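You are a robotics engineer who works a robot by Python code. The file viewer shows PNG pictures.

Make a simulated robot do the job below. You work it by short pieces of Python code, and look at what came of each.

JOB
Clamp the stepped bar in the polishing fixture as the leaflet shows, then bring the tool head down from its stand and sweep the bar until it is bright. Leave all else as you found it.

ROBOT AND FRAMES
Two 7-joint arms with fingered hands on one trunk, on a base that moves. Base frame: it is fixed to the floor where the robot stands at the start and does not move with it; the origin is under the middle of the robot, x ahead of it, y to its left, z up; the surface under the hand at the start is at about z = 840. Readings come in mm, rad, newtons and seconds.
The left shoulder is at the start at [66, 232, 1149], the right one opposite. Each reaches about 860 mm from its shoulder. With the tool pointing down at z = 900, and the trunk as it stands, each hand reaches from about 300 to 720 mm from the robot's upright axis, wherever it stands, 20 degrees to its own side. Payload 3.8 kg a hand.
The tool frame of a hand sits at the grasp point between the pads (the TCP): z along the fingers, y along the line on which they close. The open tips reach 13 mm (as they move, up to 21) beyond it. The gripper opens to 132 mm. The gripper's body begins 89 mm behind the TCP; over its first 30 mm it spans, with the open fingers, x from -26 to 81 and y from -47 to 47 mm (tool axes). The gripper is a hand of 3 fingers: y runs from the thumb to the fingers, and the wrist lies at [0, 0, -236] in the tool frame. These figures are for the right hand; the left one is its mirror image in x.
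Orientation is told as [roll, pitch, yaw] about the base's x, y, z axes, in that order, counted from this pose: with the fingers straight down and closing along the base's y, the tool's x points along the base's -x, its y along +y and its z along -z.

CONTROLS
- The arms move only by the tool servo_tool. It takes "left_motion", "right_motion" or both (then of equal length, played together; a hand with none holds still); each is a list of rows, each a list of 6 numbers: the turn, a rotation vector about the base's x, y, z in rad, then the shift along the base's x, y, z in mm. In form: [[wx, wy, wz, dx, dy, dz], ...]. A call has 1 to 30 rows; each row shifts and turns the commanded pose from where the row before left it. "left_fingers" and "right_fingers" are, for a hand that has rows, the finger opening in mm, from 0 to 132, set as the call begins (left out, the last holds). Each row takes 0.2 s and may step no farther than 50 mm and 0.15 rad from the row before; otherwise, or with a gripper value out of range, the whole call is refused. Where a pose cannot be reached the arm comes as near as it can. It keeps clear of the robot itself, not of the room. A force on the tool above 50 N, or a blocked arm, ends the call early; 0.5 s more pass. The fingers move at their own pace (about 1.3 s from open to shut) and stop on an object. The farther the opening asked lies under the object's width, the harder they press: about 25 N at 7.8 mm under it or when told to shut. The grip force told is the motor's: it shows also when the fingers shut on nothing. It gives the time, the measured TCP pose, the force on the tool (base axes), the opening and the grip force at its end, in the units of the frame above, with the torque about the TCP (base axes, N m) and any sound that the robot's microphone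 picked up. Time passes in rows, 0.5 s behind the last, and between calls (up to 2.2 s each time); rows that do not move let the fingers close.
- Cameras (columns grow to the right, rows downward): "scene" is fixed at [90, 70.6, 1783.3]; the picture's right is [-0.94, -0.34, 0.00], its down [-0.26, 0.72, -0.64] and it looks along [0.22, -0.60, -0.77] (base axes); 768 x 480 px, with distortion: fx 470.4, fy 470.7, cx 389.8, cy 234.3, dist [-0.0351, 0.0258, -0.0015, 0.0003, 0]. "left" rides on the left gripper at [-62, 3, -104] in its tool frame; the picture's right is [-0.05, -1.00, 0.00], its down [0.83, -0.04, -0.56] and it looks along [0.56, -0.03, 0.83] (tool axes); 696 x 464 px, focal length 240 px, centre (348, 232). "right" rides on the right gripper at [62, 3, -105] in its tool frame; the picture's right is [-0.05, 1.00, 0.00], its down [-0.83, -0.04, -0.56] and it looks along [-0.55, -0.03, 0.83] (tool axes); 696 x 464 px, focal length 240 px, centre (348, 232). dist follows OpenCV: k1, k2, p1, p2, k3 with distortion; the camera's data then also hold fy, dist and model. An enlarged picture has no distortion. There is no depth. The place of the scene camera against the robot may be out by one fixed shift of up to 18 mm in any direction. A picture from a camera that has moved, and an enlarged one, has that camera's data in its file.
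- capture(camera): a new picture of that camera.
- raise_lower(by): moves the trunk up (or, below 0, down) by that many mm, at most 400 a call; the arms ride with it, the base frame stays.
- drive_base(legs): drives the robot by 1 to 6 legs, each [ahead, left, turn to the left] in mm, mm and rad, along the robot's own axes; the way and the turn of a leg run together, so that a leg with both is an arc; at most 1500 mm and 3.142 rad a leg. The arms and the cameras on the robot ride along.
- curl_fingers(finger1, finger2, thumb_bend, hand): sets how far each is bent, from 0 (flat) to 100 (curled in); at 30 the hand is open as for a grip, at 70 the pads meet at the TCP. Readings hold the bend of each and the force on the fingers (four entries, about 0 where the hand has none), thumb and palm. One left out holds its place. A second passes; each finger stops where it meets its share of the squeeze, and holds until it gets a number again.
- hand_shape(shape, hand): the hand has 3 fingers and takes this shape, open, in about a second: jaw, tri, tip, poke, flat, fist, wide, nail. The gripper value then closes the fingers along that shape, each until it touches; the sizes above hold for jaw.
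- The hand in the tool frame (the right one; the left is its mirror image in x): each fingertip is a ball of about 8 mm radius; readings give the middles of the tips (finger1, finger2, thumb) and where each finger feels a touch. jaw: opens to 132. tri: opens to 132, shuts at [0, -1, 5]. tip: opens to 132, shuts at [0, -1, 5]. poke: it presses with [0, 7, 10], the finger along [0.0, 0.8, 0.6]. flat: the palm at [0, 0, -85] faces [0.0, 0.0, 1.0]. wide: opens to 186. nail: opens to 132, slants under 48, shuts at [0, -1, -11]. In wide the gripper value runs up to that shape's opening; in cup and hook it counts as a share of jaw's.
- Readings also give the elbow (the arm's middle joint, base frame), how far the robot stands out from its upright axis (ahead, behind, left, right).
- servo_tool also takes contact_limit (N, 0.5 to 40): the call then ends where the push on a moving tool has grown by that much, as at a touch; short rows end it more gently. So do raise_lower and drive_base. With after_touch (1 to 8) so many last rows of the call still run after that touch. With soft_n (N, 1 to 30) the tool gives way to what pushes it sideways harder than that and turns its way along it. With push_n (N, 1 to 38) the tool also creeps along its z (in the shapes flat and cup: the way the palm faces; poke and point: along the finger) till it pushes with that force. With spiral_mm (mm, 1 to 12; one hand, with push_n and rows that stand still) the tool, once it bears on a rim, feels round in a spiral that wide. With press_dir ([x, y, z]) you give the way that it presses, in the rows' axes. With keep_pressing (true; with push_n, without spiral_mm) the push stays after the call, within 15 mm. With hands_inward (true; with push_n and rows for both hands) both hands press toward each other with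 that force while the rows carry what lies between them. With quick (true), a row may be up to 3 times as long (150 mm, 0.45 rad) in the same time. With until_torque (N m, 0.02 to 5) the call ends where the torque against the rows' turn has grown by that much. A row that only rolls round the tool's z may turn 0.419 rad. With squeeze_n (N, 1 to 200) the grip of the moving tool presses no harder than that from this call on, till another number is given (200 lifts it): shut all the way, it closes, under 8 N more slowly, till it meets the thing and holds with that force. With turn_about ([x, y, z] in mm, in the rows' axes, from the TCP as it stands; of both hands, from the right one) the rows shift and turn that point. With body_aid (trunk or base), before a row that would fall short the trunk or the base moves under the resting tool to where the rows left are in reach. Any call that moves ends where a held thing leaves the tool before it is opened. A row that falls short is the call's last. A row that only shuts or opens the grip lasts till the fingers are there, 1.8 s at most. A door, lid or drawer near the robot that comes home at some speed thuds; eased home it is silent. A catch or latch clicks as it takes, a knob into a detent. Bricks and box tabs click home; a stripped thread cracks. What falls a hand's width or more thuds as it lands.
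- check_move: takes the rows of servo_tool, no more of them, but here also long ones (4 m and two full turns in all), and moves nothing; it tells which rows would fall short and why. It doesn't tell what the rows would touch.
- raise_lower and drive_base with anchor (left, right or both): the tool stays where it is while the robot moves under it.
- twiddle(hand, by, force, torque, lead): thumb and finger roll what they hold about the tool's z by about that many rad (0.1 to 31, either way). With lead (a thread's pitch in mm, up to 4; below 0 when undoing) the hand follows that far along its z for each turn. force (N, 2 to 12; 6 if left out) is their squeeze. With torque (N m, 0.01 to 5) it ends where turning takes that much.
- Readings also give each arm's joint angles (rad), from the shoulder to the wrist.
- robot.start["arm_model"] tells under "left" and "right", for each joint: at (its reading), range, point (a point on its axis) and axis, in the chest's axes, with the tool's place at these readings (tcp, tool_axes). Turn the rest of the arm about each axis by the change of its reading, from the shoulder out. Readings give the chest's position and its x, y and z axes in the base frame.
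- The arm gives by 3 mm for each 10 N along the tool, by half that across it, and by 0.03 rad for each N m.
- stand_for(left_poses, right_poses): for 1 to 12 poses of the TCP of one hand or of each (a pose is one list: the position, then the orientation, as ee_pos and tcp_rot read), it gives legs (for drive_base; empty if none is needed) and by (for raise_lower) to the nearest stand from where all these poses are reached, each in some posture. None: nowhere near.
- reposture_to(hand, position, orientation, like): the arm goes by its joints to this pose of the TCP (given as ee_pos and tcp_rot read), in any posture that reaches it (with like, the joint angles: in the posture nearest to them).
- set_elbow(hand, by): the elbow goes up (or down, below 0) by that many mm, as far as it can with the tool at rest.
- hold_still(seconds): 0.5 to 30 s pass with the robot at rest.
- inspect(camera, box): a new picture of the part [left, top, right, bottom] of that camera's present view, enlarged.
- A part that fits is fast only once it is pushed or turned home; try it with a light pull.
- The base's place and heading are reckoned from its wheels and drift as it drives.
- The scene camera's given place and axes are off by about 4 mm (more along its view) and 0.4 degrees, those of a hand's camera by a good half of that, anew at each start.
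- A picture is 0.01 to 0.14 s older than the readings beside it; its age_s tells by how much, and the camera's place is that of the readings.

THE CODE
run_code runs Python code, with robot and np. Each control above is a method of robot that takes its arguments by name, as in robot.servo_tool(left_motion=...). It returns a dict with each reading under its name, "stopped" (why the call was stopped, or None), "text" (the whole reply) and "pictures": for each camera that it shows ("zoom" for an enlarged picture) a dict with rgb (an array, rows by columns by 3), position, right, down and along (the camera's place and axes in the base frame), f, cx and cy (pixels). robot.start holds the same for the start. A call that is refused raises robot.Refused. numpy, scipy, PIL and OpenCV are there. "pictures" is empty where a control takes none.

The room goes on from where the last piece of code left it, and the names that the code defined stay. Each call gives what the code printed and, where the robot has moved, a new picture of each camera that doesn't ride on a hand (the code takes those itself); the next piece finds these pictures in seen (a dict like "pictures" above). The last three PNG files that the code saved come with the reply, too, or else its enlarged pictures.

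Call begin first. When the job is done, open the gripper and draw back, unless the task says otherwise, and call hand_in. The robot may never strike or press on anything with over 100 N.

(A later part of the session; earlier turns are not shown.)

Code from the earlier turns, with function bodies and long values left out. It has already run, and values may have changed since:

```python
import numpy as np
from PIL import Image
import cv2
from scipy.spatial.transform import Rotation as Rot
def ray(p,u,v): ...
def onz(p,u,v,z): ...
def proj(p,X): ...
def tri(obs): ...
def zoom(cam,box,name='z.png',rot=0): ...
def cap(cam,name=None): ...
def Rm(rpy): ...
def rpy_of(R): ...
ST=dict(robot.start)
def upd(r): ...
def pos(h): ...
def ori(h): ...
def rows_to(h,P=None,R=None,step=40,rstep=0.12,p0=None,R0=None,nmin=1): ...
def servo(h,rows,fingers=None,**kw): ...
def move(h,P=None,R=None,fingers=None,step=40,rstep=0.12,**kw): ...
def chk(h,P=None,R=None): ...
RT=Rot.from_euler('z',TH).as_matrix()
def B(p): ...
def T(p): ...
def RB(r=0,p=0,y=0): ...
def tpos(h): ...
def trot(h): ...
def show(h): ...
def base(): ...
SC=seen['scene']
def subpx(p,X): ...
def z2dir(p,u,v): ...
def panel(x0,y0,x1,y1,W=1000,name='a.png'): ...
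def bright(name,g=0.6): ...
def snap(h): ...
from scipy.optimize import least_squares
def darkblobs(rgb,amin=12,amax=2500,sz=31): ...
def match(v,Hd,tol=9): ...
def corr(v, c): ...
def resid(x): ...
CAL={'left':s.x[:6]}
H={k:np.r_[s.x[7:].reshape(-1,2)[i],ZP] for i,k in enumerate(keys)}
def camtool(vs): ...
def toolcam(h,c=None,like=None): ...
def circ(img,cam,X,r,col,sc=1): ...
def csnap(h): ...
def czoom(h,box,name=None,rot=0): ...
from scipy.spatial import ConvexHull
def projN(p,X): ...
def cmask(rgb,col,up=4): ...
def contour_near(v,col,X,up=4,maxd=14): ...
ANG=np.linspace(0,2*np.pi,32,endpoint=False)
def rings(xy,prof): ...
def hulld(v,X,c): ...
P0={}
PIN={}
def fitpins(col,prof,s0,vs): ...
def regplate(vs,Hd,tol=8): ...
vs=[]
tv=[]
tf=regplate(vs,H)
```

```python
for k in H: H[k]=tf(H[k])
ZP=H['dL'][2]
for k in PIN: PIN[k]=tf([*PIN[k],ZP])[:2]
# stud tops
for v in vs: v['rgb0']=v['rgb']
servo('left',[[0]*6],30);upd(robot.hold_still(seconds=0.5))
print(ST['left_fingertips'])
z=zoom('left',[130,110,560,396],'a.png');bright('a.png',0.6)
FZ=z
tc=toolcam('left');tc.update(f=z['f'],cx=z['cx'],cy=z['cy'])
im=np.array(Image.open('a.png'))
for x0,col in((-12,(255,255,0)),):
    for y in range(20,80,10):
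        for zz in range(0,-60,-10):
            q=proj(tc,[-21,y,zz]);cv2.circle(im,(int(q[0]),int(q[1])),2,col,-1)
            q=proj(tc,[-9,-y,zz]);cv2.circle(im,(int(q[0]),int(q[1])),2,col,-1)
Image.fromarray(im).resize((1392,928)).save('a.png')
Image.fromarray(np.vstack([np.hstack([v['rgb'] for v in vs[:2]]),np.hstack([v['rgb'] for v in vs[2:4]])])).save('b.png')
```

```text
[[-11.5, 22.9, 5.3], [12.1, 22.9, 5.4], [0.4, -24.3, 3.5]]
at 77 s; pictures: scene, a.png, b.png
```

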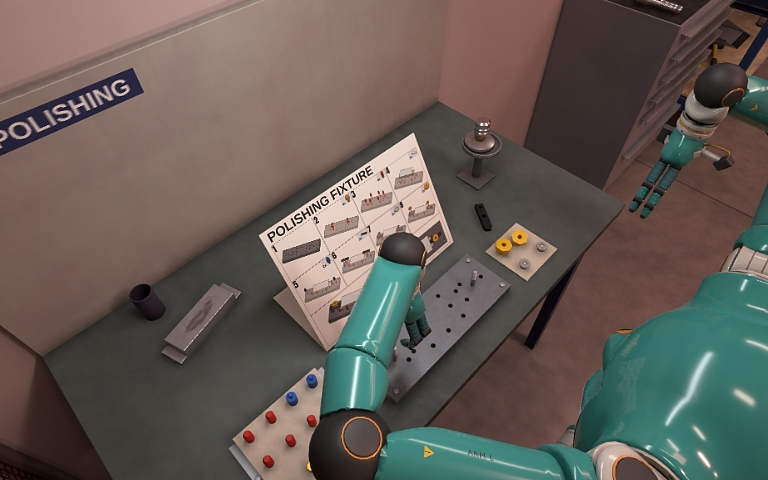

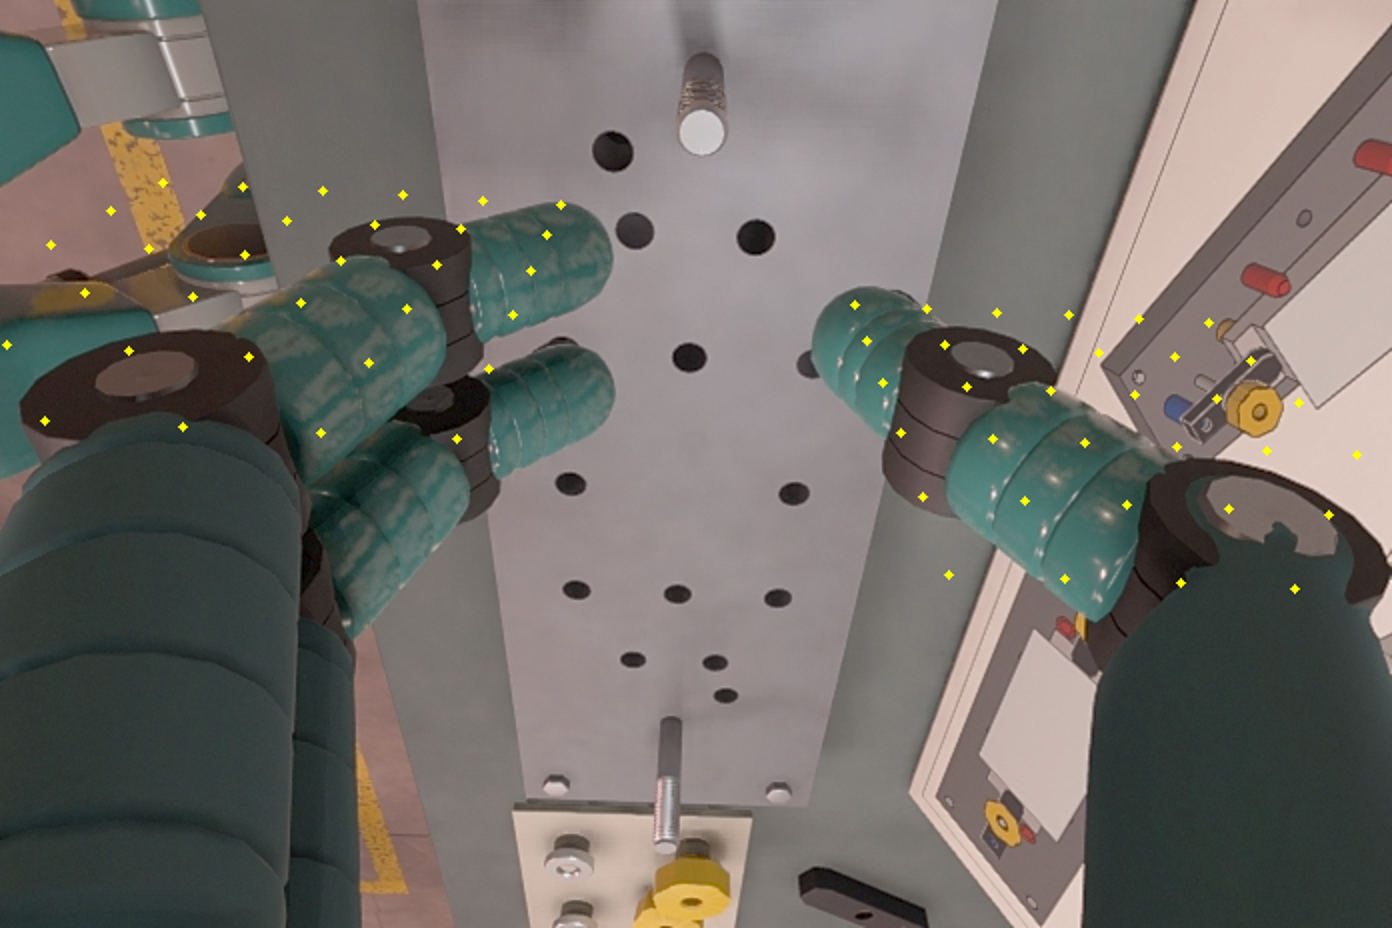

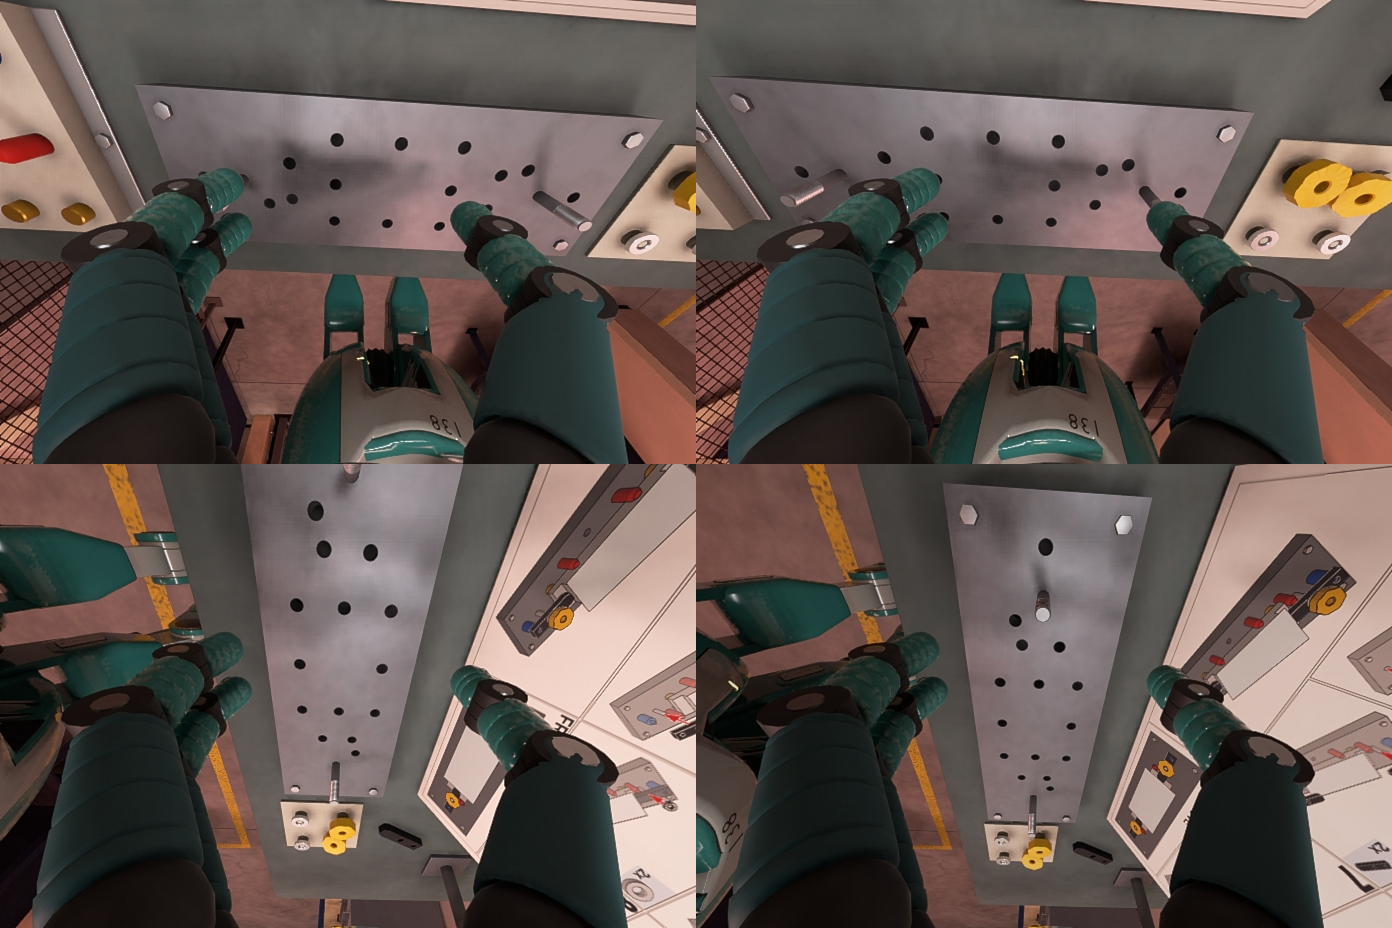

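```python
STL=T(tri([(vs[3],347,149),(corr(dict(FZ,R=ori('left')),CAL['left']),351,66),(vs[1],789-696,200)])[0]);print('studL',STL)
STR,e=tri([(vs[0],586,227),(vs[2],333,335),(vs[3],1032-696,834-464)]);STR=T(STR);print('studR',STR,e)
def camfrom(h,P,R,like=None):
    tc=toolcam(h)
    d=dict(position=P+R@tc['position'],right=R@tc['right'],down=R@tc['down'],along=R@tc['along'],f=240.4,cx=348,cy=232,tcp=P,R=R)
    if like is not None: d.update(f=like['f'],cx=like['cx'],cy=like['cy'],rgb=like['rgb'])
    return d
FREE=set(H)
def fix(h,v=None,quiet=False):
    """true TCP pose (bench) against the plate model, from one picture"""
    v=snap(h) if v is None else v
    P,R=v['tcp'],v['R'];c=camfrom(h,P,R,v)
    m=match(c,{k:H[k] for k in FREE},7*v['f']/240)
    X=np.array([B(H[k]) for k in m]);U=np.array([m[k][:2] for k in m])
    def f(x):
        c=camfrom(h,P+x[:3],Rot.from_rotvec(x[3:]).as_matrix()@R,v)
        return np.r_[(projN(c,X)-U).ravel()/0.2,x[:3]/1.5,x[3:]/0.003]
    s=least_squares(f,np.zeros(6),loss='soft_l1',x_scale=[1,1,1,.01,.01,.01])
    P2=P+s.x[:3];R2=Rot.from_rotvec(s.x[3:]).as_matrix()@R
    if not quiet: print('fix n',len(m),'tcp',T(P2),'rot',rpy_of(RT.T@R2).round(4).tolist(),'vs read',T(s.x[:3]),'rms',(np.sqrt(np.mean(s.fun[:-6]**2))*0.2).round(2))
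    return camfrom(h,P2,R2,v)
def step(h,d,w=(0,0,0),fingers=None,n=None,still=0,**kw):
    d=np.array(d,float);w=np.array(w,float)
    if n is None: n=max(1,int(np.ceil(np.linalg.norm(d)/25)),int(np.ceil(np.linalg.norm(w)/0.12)))
    return servo(h,[np.r_[B(w),B(d)]/n]*n+[[0]*6]*still,fingers,**kw)
fix('left')
for d in ([0,-20,0],[0,20,0],[1,0,0],[1,0,0],[-2,0,0],[0,0,-10],[0,0,10],[0,-60,0],[0,60,0]):
    step('left',d,still=1);print(d,end=' ');fix('left')
```

```text
studL [ 346.3  -212.09  912.54]
studR [ 345.57 -470.52  910.36] [3.9, 2.5, 0.7]
fix n 12 tcp [ 348.62 -231.07  960.39] rot [0.0026, 0.0046, 1.5667] vs read [-1.49 -0.82 -2.81] rms 0.24
[0, -20, 0] fix n 12 tcp [ 348.53 -251.05  960.12] rot [0.0013, 0.0057, 1.567] vs read [-0.67 -1.01 -0.88] rms 0.26
[0, 20, 0] fix n 13 tcp [ 348.57 -231.31  960.06] rot [0.0021, 0.0056, 1.5661] vs read [-0.97  0.84 -0.64] rms 0.23
[1, 0, 0] fix n 12 tcp [ 350.01 -230.91  960.26] rot [0.0019, 0.0053, 1.5665] vs read [ 0.09 -1.34 -1.64] rms 0.24
[1, 0, 0] fix n 12 tcp [ 350.66 -230.87  960.06] rot [0.0023, 0.0054, 1.5664] vs read [-1.   -1.32 -1.84] rms 0.24
[-2, 0, 0] fix n 13 tcp [ 349.16 -230.77  960.02] rot [0.002, 0.0055, 1.5671] vs read [-1.2  -0.95 -1.18] rms 0.23
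[0, 0, -10] fix n 13 tcp [ 349.73 -230.7   949.67] rot [0.0025, 0.0049, 1.5667] vs read [-0.44  0.18 -1.03] rms 0.31
[0, 0, 10] fix n 13 tcp [ 348.79 -230.33  960.34] rot [0.0023, 0.0056, 1.5669] vs read [-1.06 -1.17 -1.46] rms 0.23
[0, -60, 0] fix n 12 tcp [ 349.24 -290.76  960.47] rot [0.003, 0.0022, 1.566] vs read [-1.11 -1.14 -1.33] rms 0.11
[0, 60, 0] fix n 12 tcp [ 349.19 -230.15  959.98] rot [0.0019, 0.0074, 1.5661] vs read [-1.26 -1.36 -2.52] rms 0.24
at 84 s; pictures: scene
```

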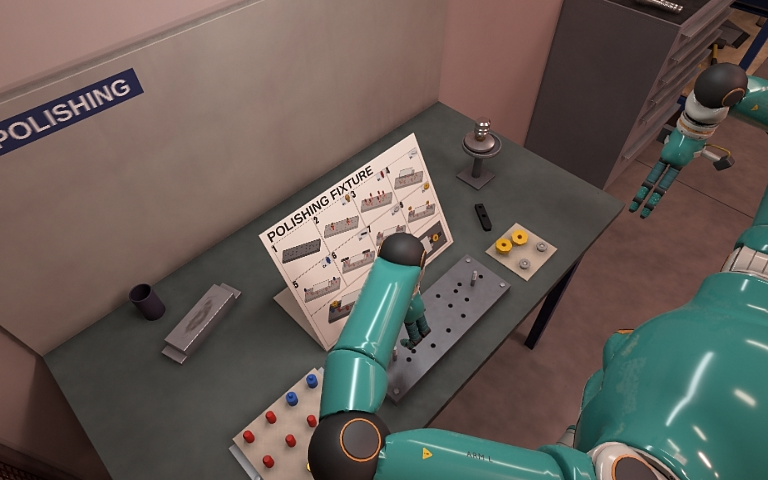

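```python
def go(h,P,rp=None,fingers=None,R=None,step_=30,**kw):
    if R is None and rp is not None: R=RB(*rp)
    rows=rows_to(h,B(P),R,step_)
    if len(rows)<30: rows=rows+[[0]*6]
    for i in range(0,len(rows),30):
        r=servo(h,rows[i:i+30],fingers,**kw)
        if r.get('stopped'): break
    e=np.linalg.norm(tpos(h)-P)
    if e>4.5 and not r.get('stopped'): print('!! short by',e,r['text'][:300])
    return r
PROF={'y':[(8.72,0),(8.72,10.6)],'r':[(7.59,0),(7.59,24.6),(4.57,30.3)],'b':[(9.9,0),(9.9,23.5)]}
ZT=861.0
def tzoom(h,box,name=None):
    z=zoom(h,box,name);c=camfrom(h,pos(h),ori(h),z);return c
def seepin(h,k,name='a.png'):
    col=k[0];c0=camfrom(h,pos(h),ori(h))
    X=B([*PIN[k],ZT+PROF[col][-1][1]/2]);q=proj(c0,X)
    v=tzoom(h,[q[0]-75,q[1]-50,q[0]+75,q[1]+50])
    c=contour_near(v,col,X,up=1)
    prof=[(r,ZT+z) for r,z in PROF[col]]
    s=least_squares(lambda x:hulld(v,rings(x,prof),c),PIN[k],loss='cauchy',f_scale=1.0,diff_step=1e-5)
    im=v['rgb'].copy();Q=projN(v,rings(s.x,prof));cv2.polylines(im,[np.int32(Q[ConvexHull(Q).vertices].round())],True,(0,255,0),1)
    if name: Image.fromarray(im).save(name)
    print('pin',k,s.x,'vs map',s.x-PIN[k],'res',np.median(abs(s.fun)).round(2))
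    return s.x
go('left',[*PIN['y3'],960],(0,0,np.pi/2),fingers=28)
go('left',[PIN['y3'][0]+2,PIN['y3'][1],900],(0,0,np.pi/2))
show('left');print(ST['left_fingertips'])
xy=seepin('left','y3')
cap('left','b.png')
```

```text
left T-pos [308.79 -60.22 899.1 ] rot [0.008, 0.002, 1.566] F [ 0.3 -0.3 -0.9] Tq [ 0.   -0.05  0.03] gap 28.0 grip 0.0 t 86.7
[[-12.5, 21.0, 4.8], [12.1, 22.0, 5.6], [0.1, -23.4, 3.0]]
pin y3 [307.46 -61.52] vs map [-1.14 -1.17] res 2.07
at 87 s; pictures: scene, a.png, b.png
```

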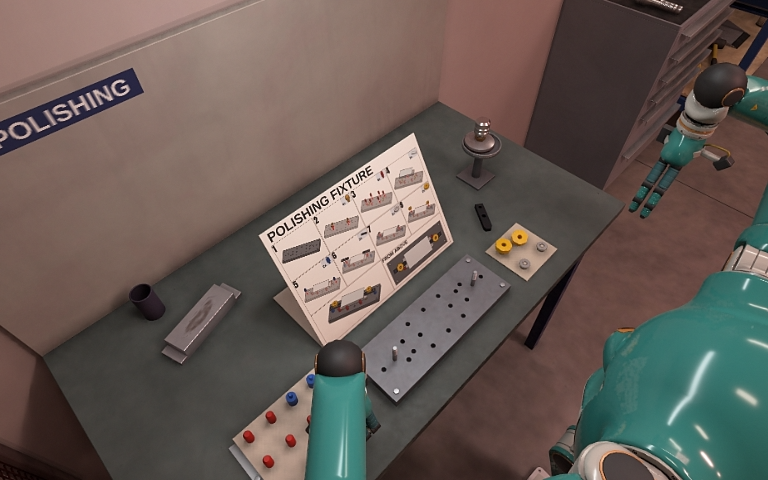

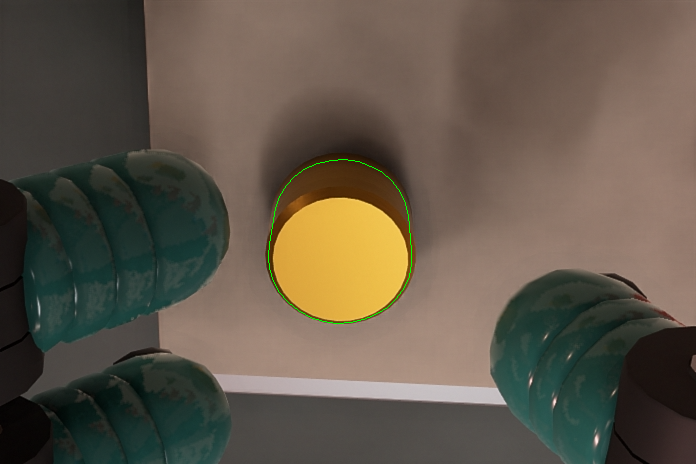

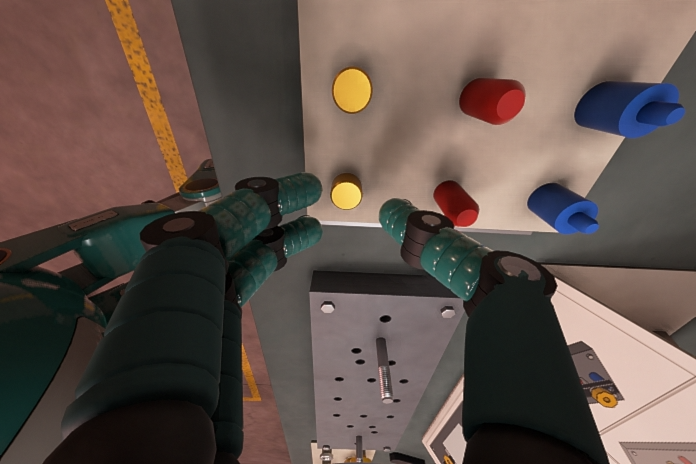

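```python
PROF['y']=[(9,0),(9,10.8),(8.0,12)]
xy=seepin('left','y3')
def tooloff(h,o): return T(ori(h)@np.array(o,float))
def level(h,rp):
    return T(Rot.from_matrix(RB(*rp)@ori(h).T).as_rotvec())
d=np.r_[xy,0]-tooloff('left',[0,1.8,0])-tpos('left');d[2]=880-tpos('left')[2]
print(d)
step('left',d,still=1);show('left')
r=step('left',[0,0,-10],n=10,contact_limit=2.0);show('left');print(r['text'])
zoom('left',[250,130,460,270],'a.png');
```

```text
pin y3 [307.5  -61.23] vs map [-1.09 -0.88] res 0.5
[  0.51  -1.02 -19.1 ]
left T-pos [309.91 -62.24 883.3 ] rot [0.005, 0.002, 1.565] F [ 0.9  0.2 -0.2] Tq [-0.01 -0.    0.01] gap 28.0 grip 0.0 t 87.5
STOPPED: stopped in row 4 (left hand): the force on the tool changed by as much as was asked; the commanded pose now lies on the row's line, as far along as the tool got
left T-pos [311.24 -60.55 878.3 ] rot [0.001, 0.003, 1.565] F [ 0.  -0.8  2.8] Tq [-0.01 -0.04 -0.03] gap 28.7 grip 0.0 t 88.8
time: 88.8
left_ee_pos: [259.5, -182.2, 878.3]
left_tcp_rot: [0.001, 0.003, 1.145]
left_ft_force: [-0.3, -0.7, 2.8]
left_wrist_torque: [-0.02, -0.03, -0.03]
left_finger_gap: 28.7
left_grasp_force: 0.0
left_shape: jaw
left_bend: [62.0, 62.0, 61.0]
left_finger forces: [0.4, 0.1, 0.0, 0.1, 2.5, 0.0]
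left_fingertips: [[-12.5, 21.0, 4.8], [12.1, 22.0, 5.6], [0.1, -23.4, 3.0]]
left_touch: [[-13.3, 19.6, 14.1], -, [-2.1, -25.8, 13.5]]
left_joint angles: [1.791, 1.632, -1.587, 2.023, -1.449, 1.262, 0.757]
left_elbow: [123.3, 69.6, 1200.5]
right_ee_pos: [-179.5, -748.0, 1104.2]
right_tcp_rot: [0.001, 0.002, -0.429]
right_ft_force: [-0.5, 0.0, -0.2]
right_wrist_torque: [-0.04, 0.03, -0.01]
right_finger_gap: 131.7
right_grasp_force: 0.1
right_shape: jaw
right_bend: [30.0, 30.0, 30.0]
right_finger forces: [0.1, 0.0, 0.1, 0.1, 0.1, 0.0]
right_fingertips: [[12.0, 74.2, 4.8], [-12.0, 74.1, 5.6], [-0.1, -74.4, 3.8]]
right_joint angles: [0.14, 1.794, 0.972, 2.208, -0.911, 1.995, 2.527]
right_elbow: [-417.0, -862.2, 1203.7]
left joints allow a turn about the tool's z of: [3.665, -2.094]
trunk travel left (down, up): [-423.0, 58.0]
robot x, y, heading: [-277.2, -320.8, -0.429]
stands out: [497.0, 280.0, 598.0, 622.0]
chest position: [-257.0, -328.2, 1124.4]
chest axes: [[0.8523, -0.3873, -0.3516], [0.4138, 0.9104, 0.0002], [0.32, -0.1456, 0.9362]]
stopped in row 4 (left hand): the force on the tool changed by as much as was asked; the commanded pose now lies on the row's line, as far along as the tool got
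at 89 s; pictures: scene, a.png
```

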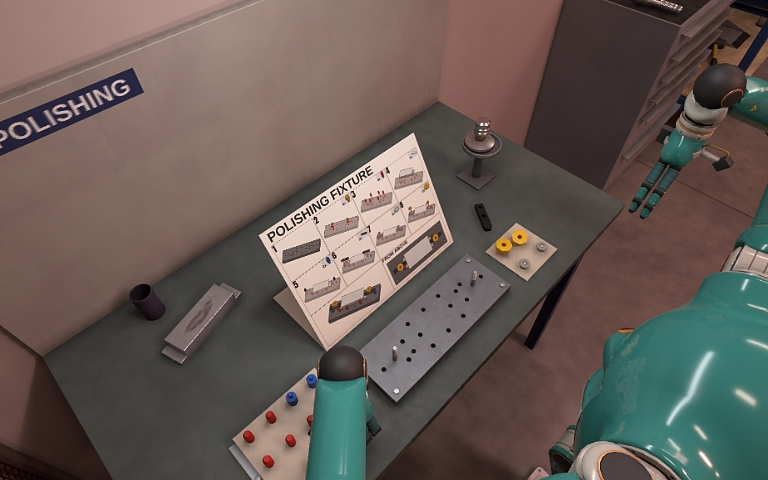

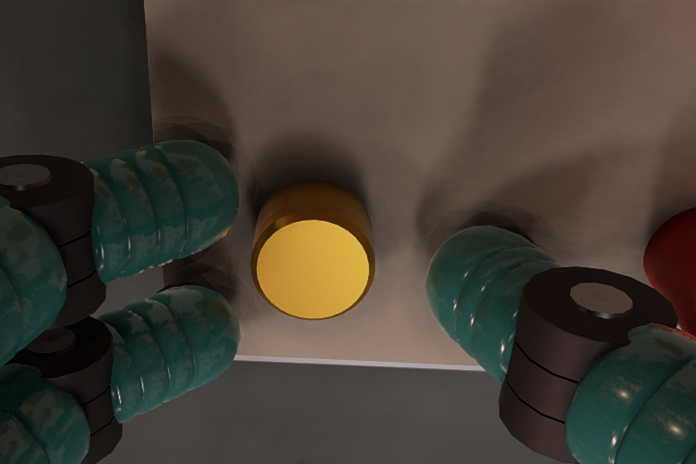

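```python
def hand(h):
    print(' tips',ST[h+'_fingertips'],'ff',ST[h+'_finger forces'],'touch',ST.get(h+'_touch'))
_upd=upd
def upd(r):
    for h in('left','right'): ST.pop(h+'_touch',None)
    if 'sound' in r: print('SOUND',r['sound'])
    for l in r.get('text','').split('\n'):
        if any(w in l.lower() for w in('sound','heard','click','thud','crack')): print('>>',l)
    return _upd(r)
step('left',[0,0,0.6])
r=servo('left',[[0]*6]*3,0,squeeze_n=12);show('left');hand('left')
zoom('left',[250,130,460,270],'a.png');
```

```text
left T-pos [310.51 -60.88 877.8 ] rot [0.006, 0.002, 1.568] F [-0.1  0.1  1.8] Tq [-0.03  0.03 -0.02] gap 11.8 grip 4.7 t 90.5
 tips [[-11.2, 14.9, 4.9], [12.2, 10.4, 5.5], [-0.3, -15.7, 3.7]] ff [0.3, 2.1, 0.1, 0.1, 1.0, 0.0] touch [None, [9.2, 7.6, 12.1], [-2.1, -12.2, 7.8]]
at 90 s; pictures: scene, a.png
```

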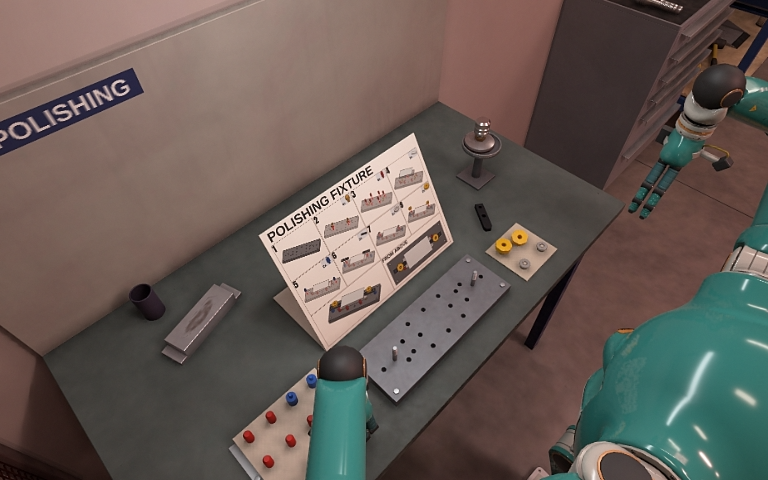

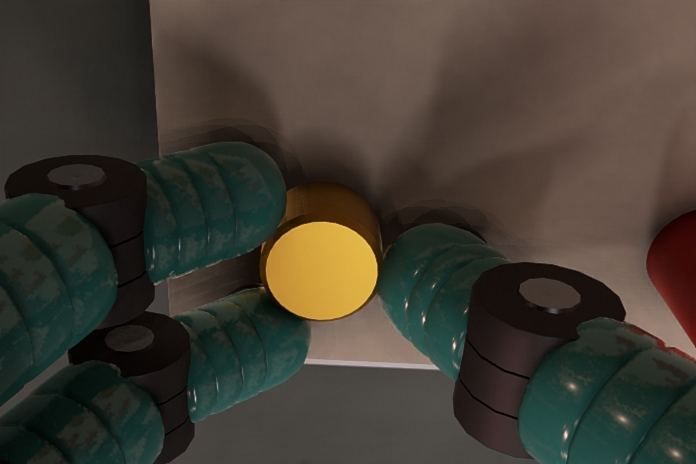

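```python
upd(robot.hold_still(seconds=1.5));show('left');hand('left')
zoom('left',[250,130,460,270],'a.png');
```

```text
left T-pos [310.69 -60.8  877.6 ] rot [0.006, 0.002, 1.568] F [-0.7 -0.9  0.4] Tq [0.   0.   0.03] gap 10.4 grip 8.3 t 92.0
 tips [[-12.3, 13.4, 4.2], [12.4, 7.8, 4.6], [-0.6, -13.2, 3.0]] ff [5.9, 3.3, 0.1, 0.0, 6.5, 0.0] touch [[-8.1, 9.5, 4.0], [6.0, 5.6, 3.7], [-1.2, -5.7, 2.8]]
at 92 s; pictures: scene, a.png
```

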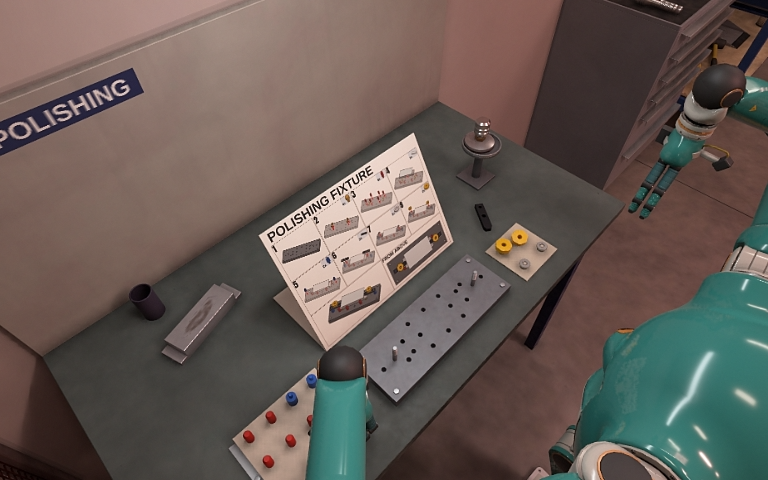

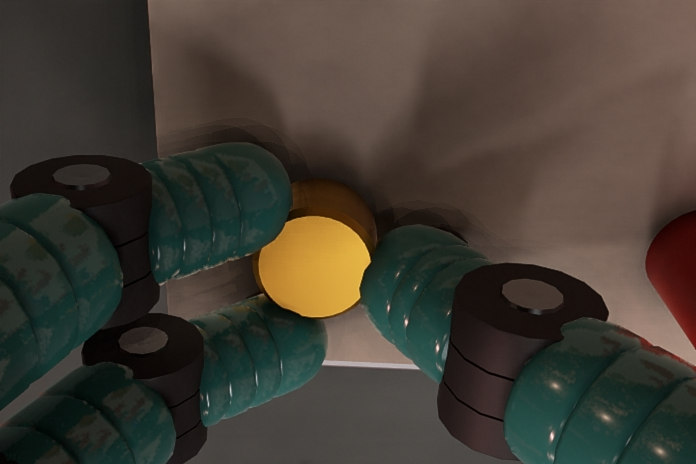

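```python
z=zoom('left',[250,130,460,270],None)
tc=toolcam('left');tc.update(f=z['f'],cx=z['cx'],cy=z['cy'])
for zz in (0,1,2,3): 
    a=onz(tc,314,266,zz);print(zz,a,np.linalg.norm(onz(tc,259,266,zz)-onz(tc,369,266,zz)))
servo('left',[[0]*6]*2,22)
step('left',[0.5,1.7,0],still=1)
r=servo('left',[[0]*6]*3,0,squeeze_n=12);upd(robot.hold_still(seconds=1.5));show('left');hand('left')
zoom('left',[250,130,460,270],'a.png');
```

```text
0 [-4.47  1.92  0.  ] 15.101592659570278
1 [-3.93  1.91  1.  ] 15.258055322068032
2 [-3.39  1.89  2.  ] 15.414517984565787
3 [-2.85  1.87  3.  ] 15.570980647063541
left T-pos [310.71 -59.36 878.8 ] rot [0.006, 0.002, 1.568] F [0.3 0.  2.1] Tq [ 0.04  0.01 -0.02] gap 7.4 grip 8.0 t 97.0
 tips [[-11.5, 13.5, 5.6], [11.9, 9.9, 5.1], [0.9, -12.9, 4.2]] ff [5.7, 2.9, 0.0, 0.1, 8.4, 0.0] touch [[-8.5, 7.9, 5.5], [5.7, 6.8, 5.0], [-1.4, -7.1, 4.1]]
at 97 s; pictures: scene, a.png
```

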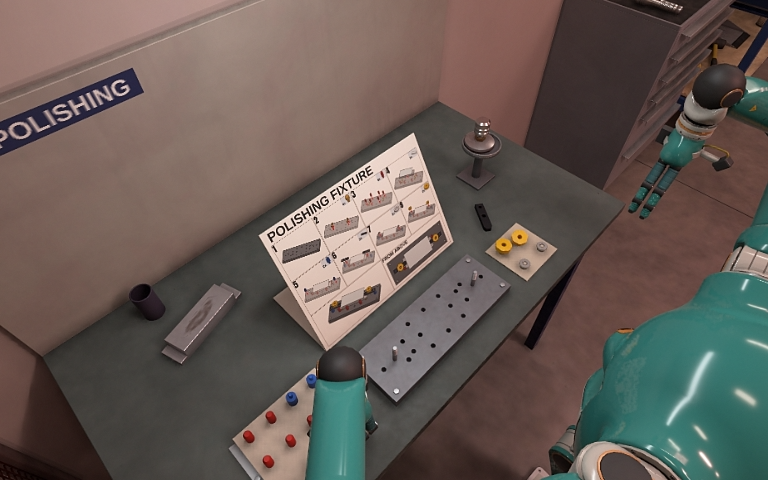

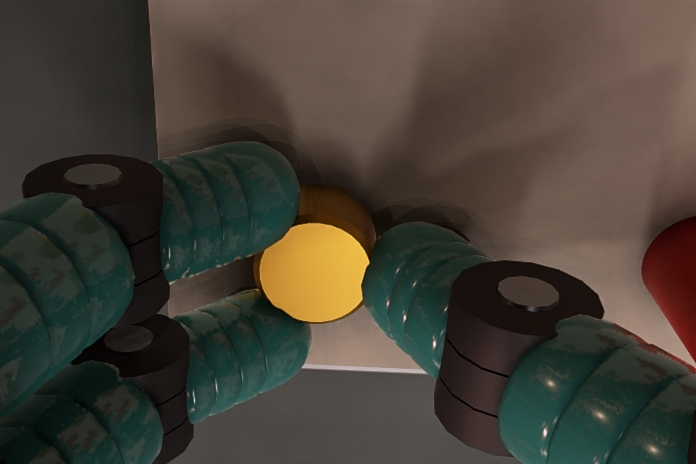

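```python
r=step('left',[0,0,24],n=8,still=2);show('left');hand('left')
zoom('left',[280,150,420,243],'a.png');
step('left',[0,0,40],still=1)
q=proj(SC,pos('left'));zoom('scene',[q[0]-50,q[1]-35,q[0]+50,q[1]+35],'b.png');
z=zoom('left',[280,150,420,243],'c.png');
```

```text
left T-pos [311.47 -59.35 902.7 ] rot [0.004, 0.002, 1.568] F [-0.6 -0.3 -1.3] Tq [-0.02 -0.02  0.01] gap 7.4 grip 8.8 t 99.0
 tips [[-11.5, 13.5, 5.6], [11.9, 9.9, 5.1], [0.9, -12.9, 4.2]] ff [5.7, 3.0, 0.0, 0.1, 8.2, 0.1] touch [[-8.5, 8.9, 5.2], [8.2, 7.2, 4.7], [-0.9, -7.8, 4.2]]
at 100 s; pictures: scene, a.png, b.png, c.png
```

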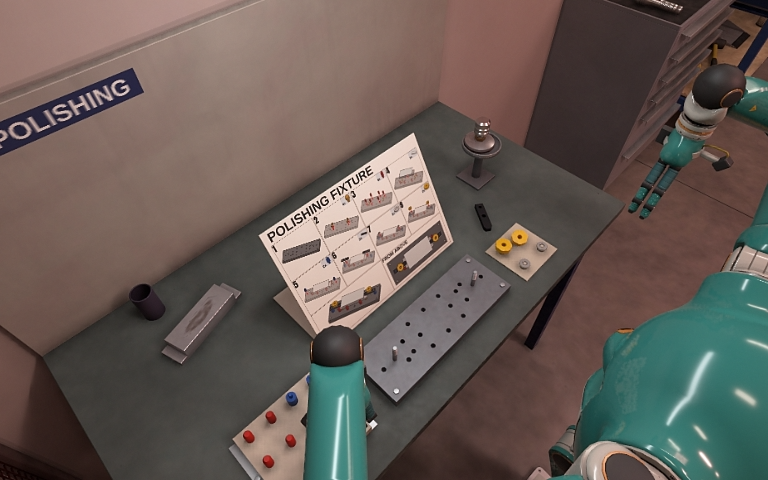

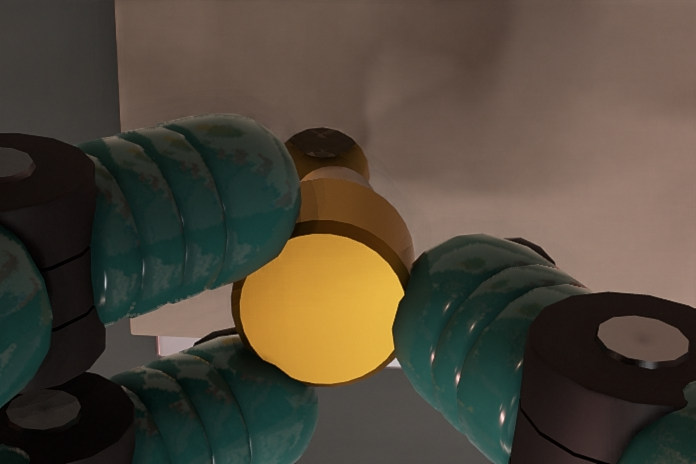

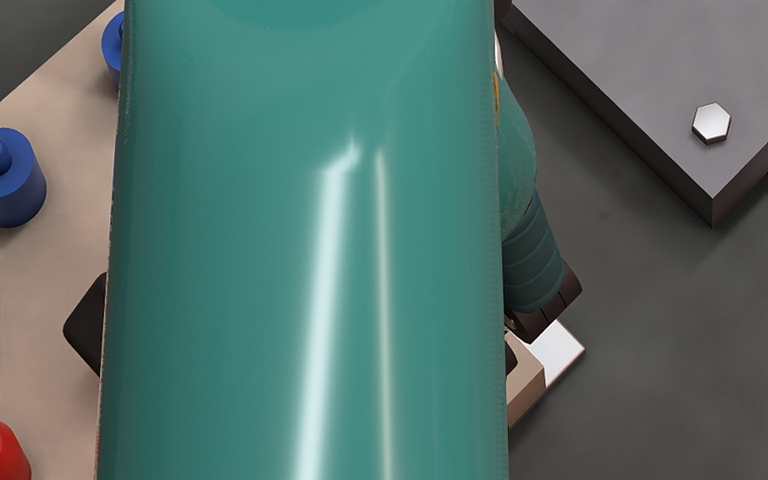

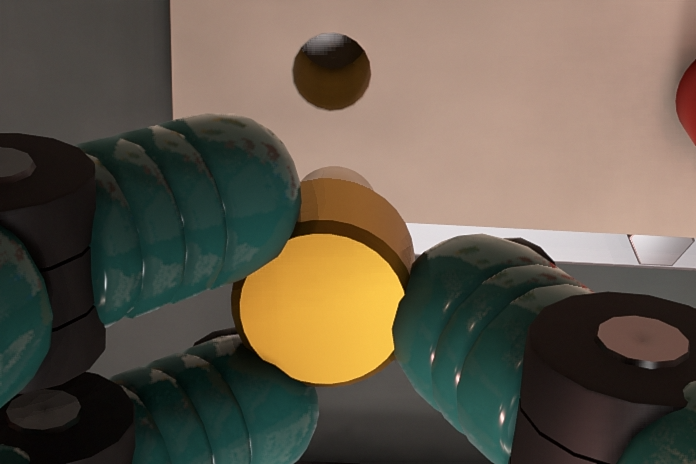

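```python
def tcam(h,z):
    tc=toolcam(h);tc.update(f=z['f'],cx=z['cx'],cy=z['cy'],rgb=z['rgb']);return tc
tc=tcam('left',z)
print('top',onz(tc,321,309,2.5),np.linalg.norm(onz(tc,240,309,2.5)-onz(tc,402,309,2.5)))
for zz in (13,14,15): print('headbot near edge',onz(tc,330,179,zz),onz(tc,413,255,zz))
for zz in (24,26,28,30): print('stem near edge',onz(tc,334,166,zz))
go('left',[H['yLF'][0]+2,H['yLF'][1]-1,950],(0,0,np.pi/2))
c=fix('left')
go('left',[H['yLF'][0]+2,H['yLF'][1]-1,905],(0,0,np.pi/2))
c=fix('left');cap('left','b.png')
z=zoom('left',[280,130,420,223],'a.png');
```

```text
top [-2.19  1.92  2.5 ] 15.281139379481889
headbot near edge [-10.87   1.59  13.  ] [-3.16 -7.26 13.  ]
headbot near edge [-10.45   1.58  14.  ] [-2.67 -7.36 14.  ]
headbot near edge [-10.03   1.56  15.  ] [-2.18 -7.46 15.  ]
stem near edge [-7.75  1.05 24.  ]
stem near edge [-6.94  1.01 26.  ]
stem near edge [-6.12  0.97 28.  ]
stem near edge [-5.31  0.93 30.  ]
fix n 10 tcp [ 331.27 -255.3   946.74] rot [-0.0095, 0.0043, 1.5757] vs read [-0.38 -1.15 -1.66] rms 0.29
fix n 12 tcp [ 332.83 -254.09  903.03] rot [-0.0016, 0.0117, 1.575] vs read [-1.13 -0.42 -1.27] rms 0.42
at 103 s; pictures: scene, b.png, a.png
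```

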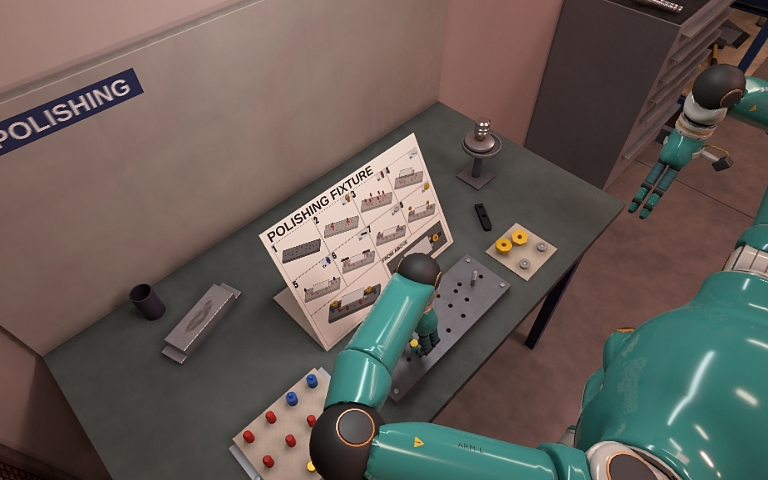

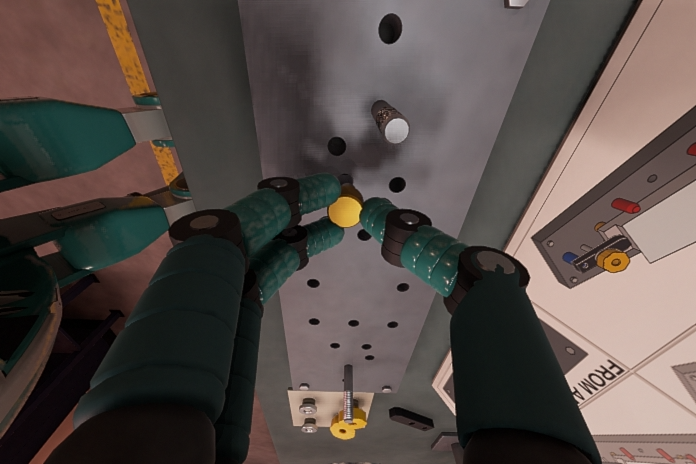

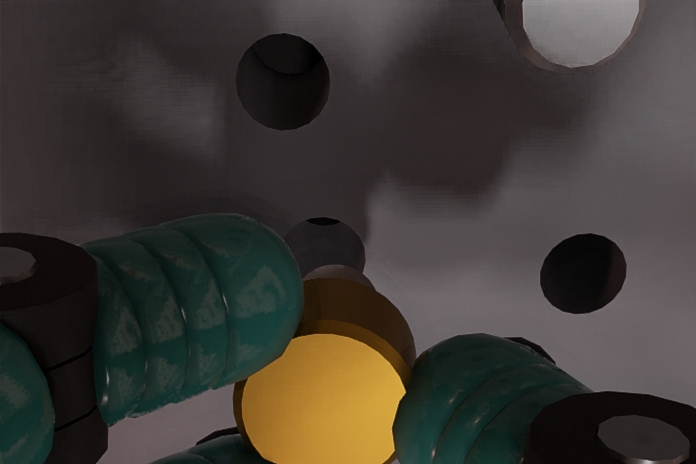

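```python
def align(h,target,tip,z,n=2,rp=None):
    for i in range(n):
        c=fix(h,quiet=(i<n-1))
        P=T(c['tcp']);d=np.r_[target[:2],0]-T(c['R']@np.array(tip,float))-P;d[2]=z-P[2]
        w=np.zeros(3) if rp is None else T(Rot.from_matrix(RB(*rp)@c['R'].T).as_rotvec())
        if rp is not None and i==0:
            d=np.r_[target[:2],0]-T(RB(*rp)@np.array(tip,float))-P;d[2]=z-P[2]
        else: w=np.zeros(3)
        print(' align',d)
        step(h,d,w,still=1)
tip=[-2.2,1.0,27]
align('left',H['yLF'],tip,894,rp=(0,0,np.pi/2))
z=zoom('left',[280,130,420,223],'a.png');
r=step('left',[0,0,-20],n=20,contact_limit=3.0);show('left');hand('left');c=fix('left')
z=zoom('left',[280,150,420,243],'b.png');
```

```text
align [-1.6  -0.66 -9.04]
fix n 11 tcp [ 331.08 -254.32  894.62] rot [-0.0007, -0.0043, 1.5651] vs read [-0.03 -0.91 -1.38] rms 0.15
 align [ 0.12 -0.55 -0.62]
STOPPED: stopped in row 3 (left hand): the force on the tool changed by as much as was asked; the commanded pose now lies on the row's line, as far along as the tool got
left T-pos [ 331.58 -254.95  895.5 ] rot [0.0, -0.006, 1.565] F [0.1 0.3 0.5] Tq [-0.    0.01  0.  ] gap 7.0 grip 11.7 t 105.1
 tips [[-11.4, 12.2, 4.5], [11.9, 9.9, 5.1], [0.9, -12.9, 4.2]] ff [8.1, 4.4, 0.0, 0.0, 11.6, 0.0] touch [[-7.6, 7.9, 5.6], [6.8, 6.1, 5.1], [-1.0, -6.0, 3.4]]
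fix n 12 tcp [ 331.24 -255.46  893.88] rot [-0.0017, -0.0019, 1.5662] vs read [-0.34 -0.51 -1.62] rms 0.43
at 105 s; pictures: scene, a.png, b.png
```

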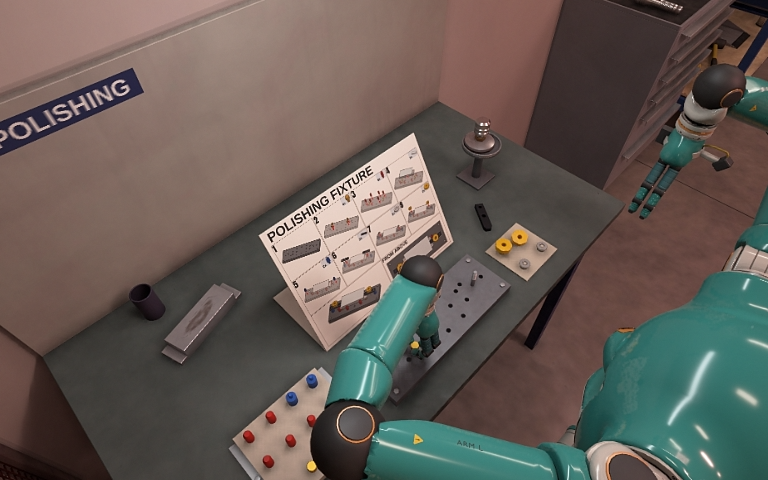

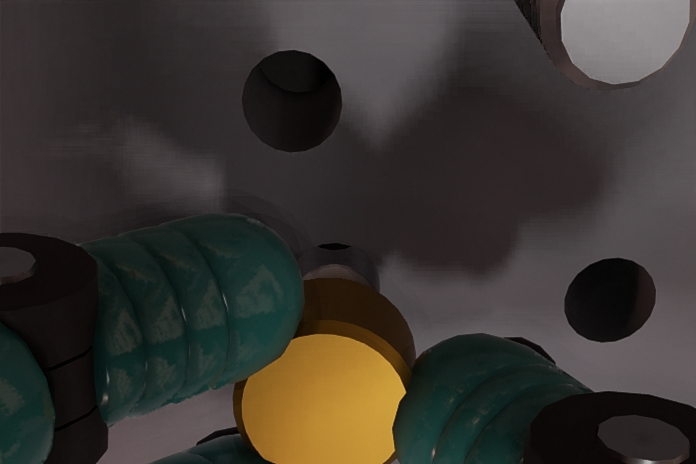

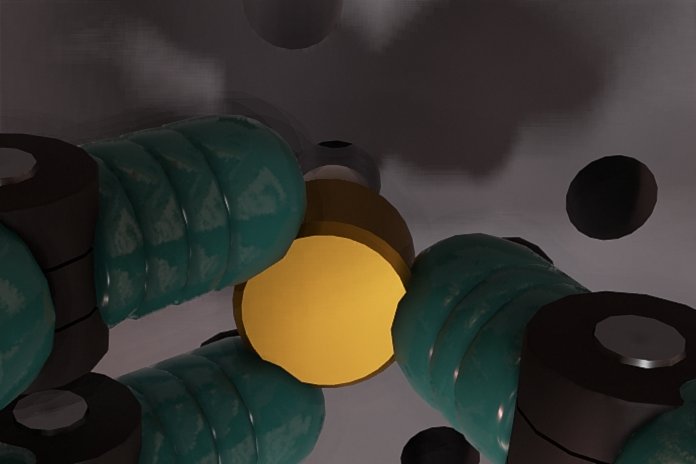

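```python
step('left',[0,1.6,0.5],still=1);c=fix('left')
z=zoom('left',[280,150,420,243],'a.png');
r=step('left',[0,0,-10],n=20,contact_limit=3.0);show('left');hand('left');c=fix('left')
z=zoom('left',[280,150,420,243],'b.png');
```

```text
fix n 11 tcp [ 331.34 -253.59  894.35] rot [-0.0011, -0.0044, 1.5662] vs read [-0.31 -1.41 -1.85] rms 0.16
left T-pos [ 332.71 -253.57  886.  ] rot [0.0, -0.005, 1.564] F [-0.1  0.7 -0.2] Tq [ 0.02  0.03 -0.01] gap 7.2 grip 11.5 t 109.7
 tips [[-11.8, 12.8, 4.9], [11.9, 9.9, 5.1], [0.9, -12.9, 4.2]] ff [8.3, 4.6, 0.0, 0.0, 11.4, 0.0] touch [[-7.6, 7.7, 4.5], [7.3, 5.6, 4.4], [-0.9, -7.8, 3.9]]
fix n 9 tcp [ 331.61 -253.49  885.05] rot [-0.001, -0.0055, 1.5662] vs read [-1.11  0.08 -0.95] rms 0.06
at 110 s; pictures: scene, a.png, b.png
```

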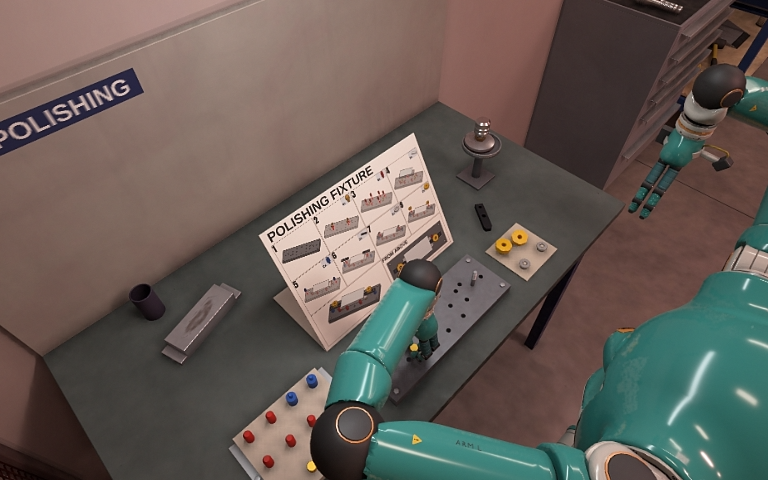

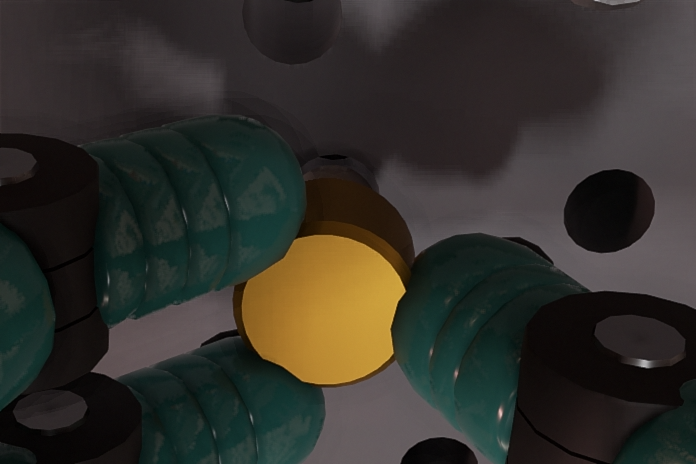

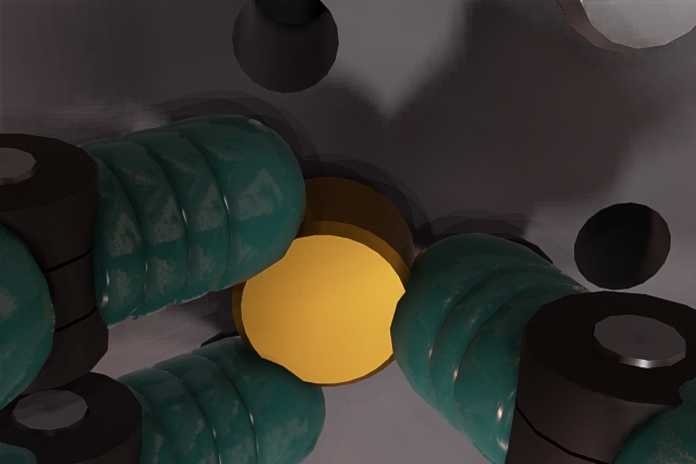

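```python
r=step('left',[0,0,-12],n=20,contact_limit=4.0);show('left');hand('left');c=fix('left')
step('left',[0,0,0.5])
servo('left',[[0]*6]*3,24);show('left');hand('left')
z=zoom('left',[280,150,420,243],'a.png');
step('left',[0,0,30],n=4,still=1)
FREE.discard('yLF');c=fix('left')
def checkpin(h,col,hole,name='b.png',c=None):
    c=fix(h,quiet=True) if c is None else c
    X=B(H[hole]+[0,0,PROF[col][-1][1]/2]);q=proj(c,X)
    z=zoom(h,[q[0]-66,q[1]-44,q[0]+66,q[1]+44],None);v=camfrom(h,c['tcp'],c['R'],z)
    im=v['rgb'].copy();Q=projN(v,rings(H[hole][:2],[(r,ZP+z) for r,z in PROF[col]]));cv2.polylines(im,[np.int32(Q[ConvexHull(Q).vertices].round())],True,(0,255,0),1)
    if name: Image.fromarray(im).save(name)
    return im
checkpin('left','y','yLF',c=c);
```

```text
STOPPED: stopped in row 15 (left hand): the force on the tool changed by as much as was asked; the commanded pose now lies on the row's line, as far along as the tool got
left T-pos [ 332.25 -254.    878.4 ] rot [0.0, -0.005, 1.564] F [-0.2  1.4  1.5] Tq [ 0.03 -0.01 -0.03] gap 7.0 grip 11.5 t 113.3
 tips [[-11.9, 12.1, 4.6], [11.9, 9.9, 5.1], [0.9, -12.9, 4.2]] ff [8.7, 4.9, 0.0, 0.0, 12.0, 0.1] touch [[-8.3, 7.2, 4.9], [6.8, 5.7, 5.0], [-1.5, -6.7, 4.6]]
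fix n 9 tcp [ 331.54 -253.79  878.81] rot [-0.0007, -0.005, 1.5661] vs read [-0.71  0.2   0.41] rms 0.07
left T-pos [ 332.29 -254.09  878.8 ] rot [0.0, -0.005, 1.564] F [ 0.4 -0.6  0. ] Tq [-0.04  0.    0.02] gap 24.0 grip 0.0 t 115.1
 tips [[-11.6, 21.5, 5.3], [11.9, 18.7, 4.7], [0.4, -20.5, 3.7]] ff [0.1, 0.1, 0.0, 0.0, 0.0, 0.0] touch None
fix n 11 tcp [ 330.96 -254.38  909.1 ] rot [0.0036, -0.01, 1.5658] vs read [-0.41 -1.85 -0.7 ] rms 0.1
at 116 s; pictures: scene, a.png, b.png
```

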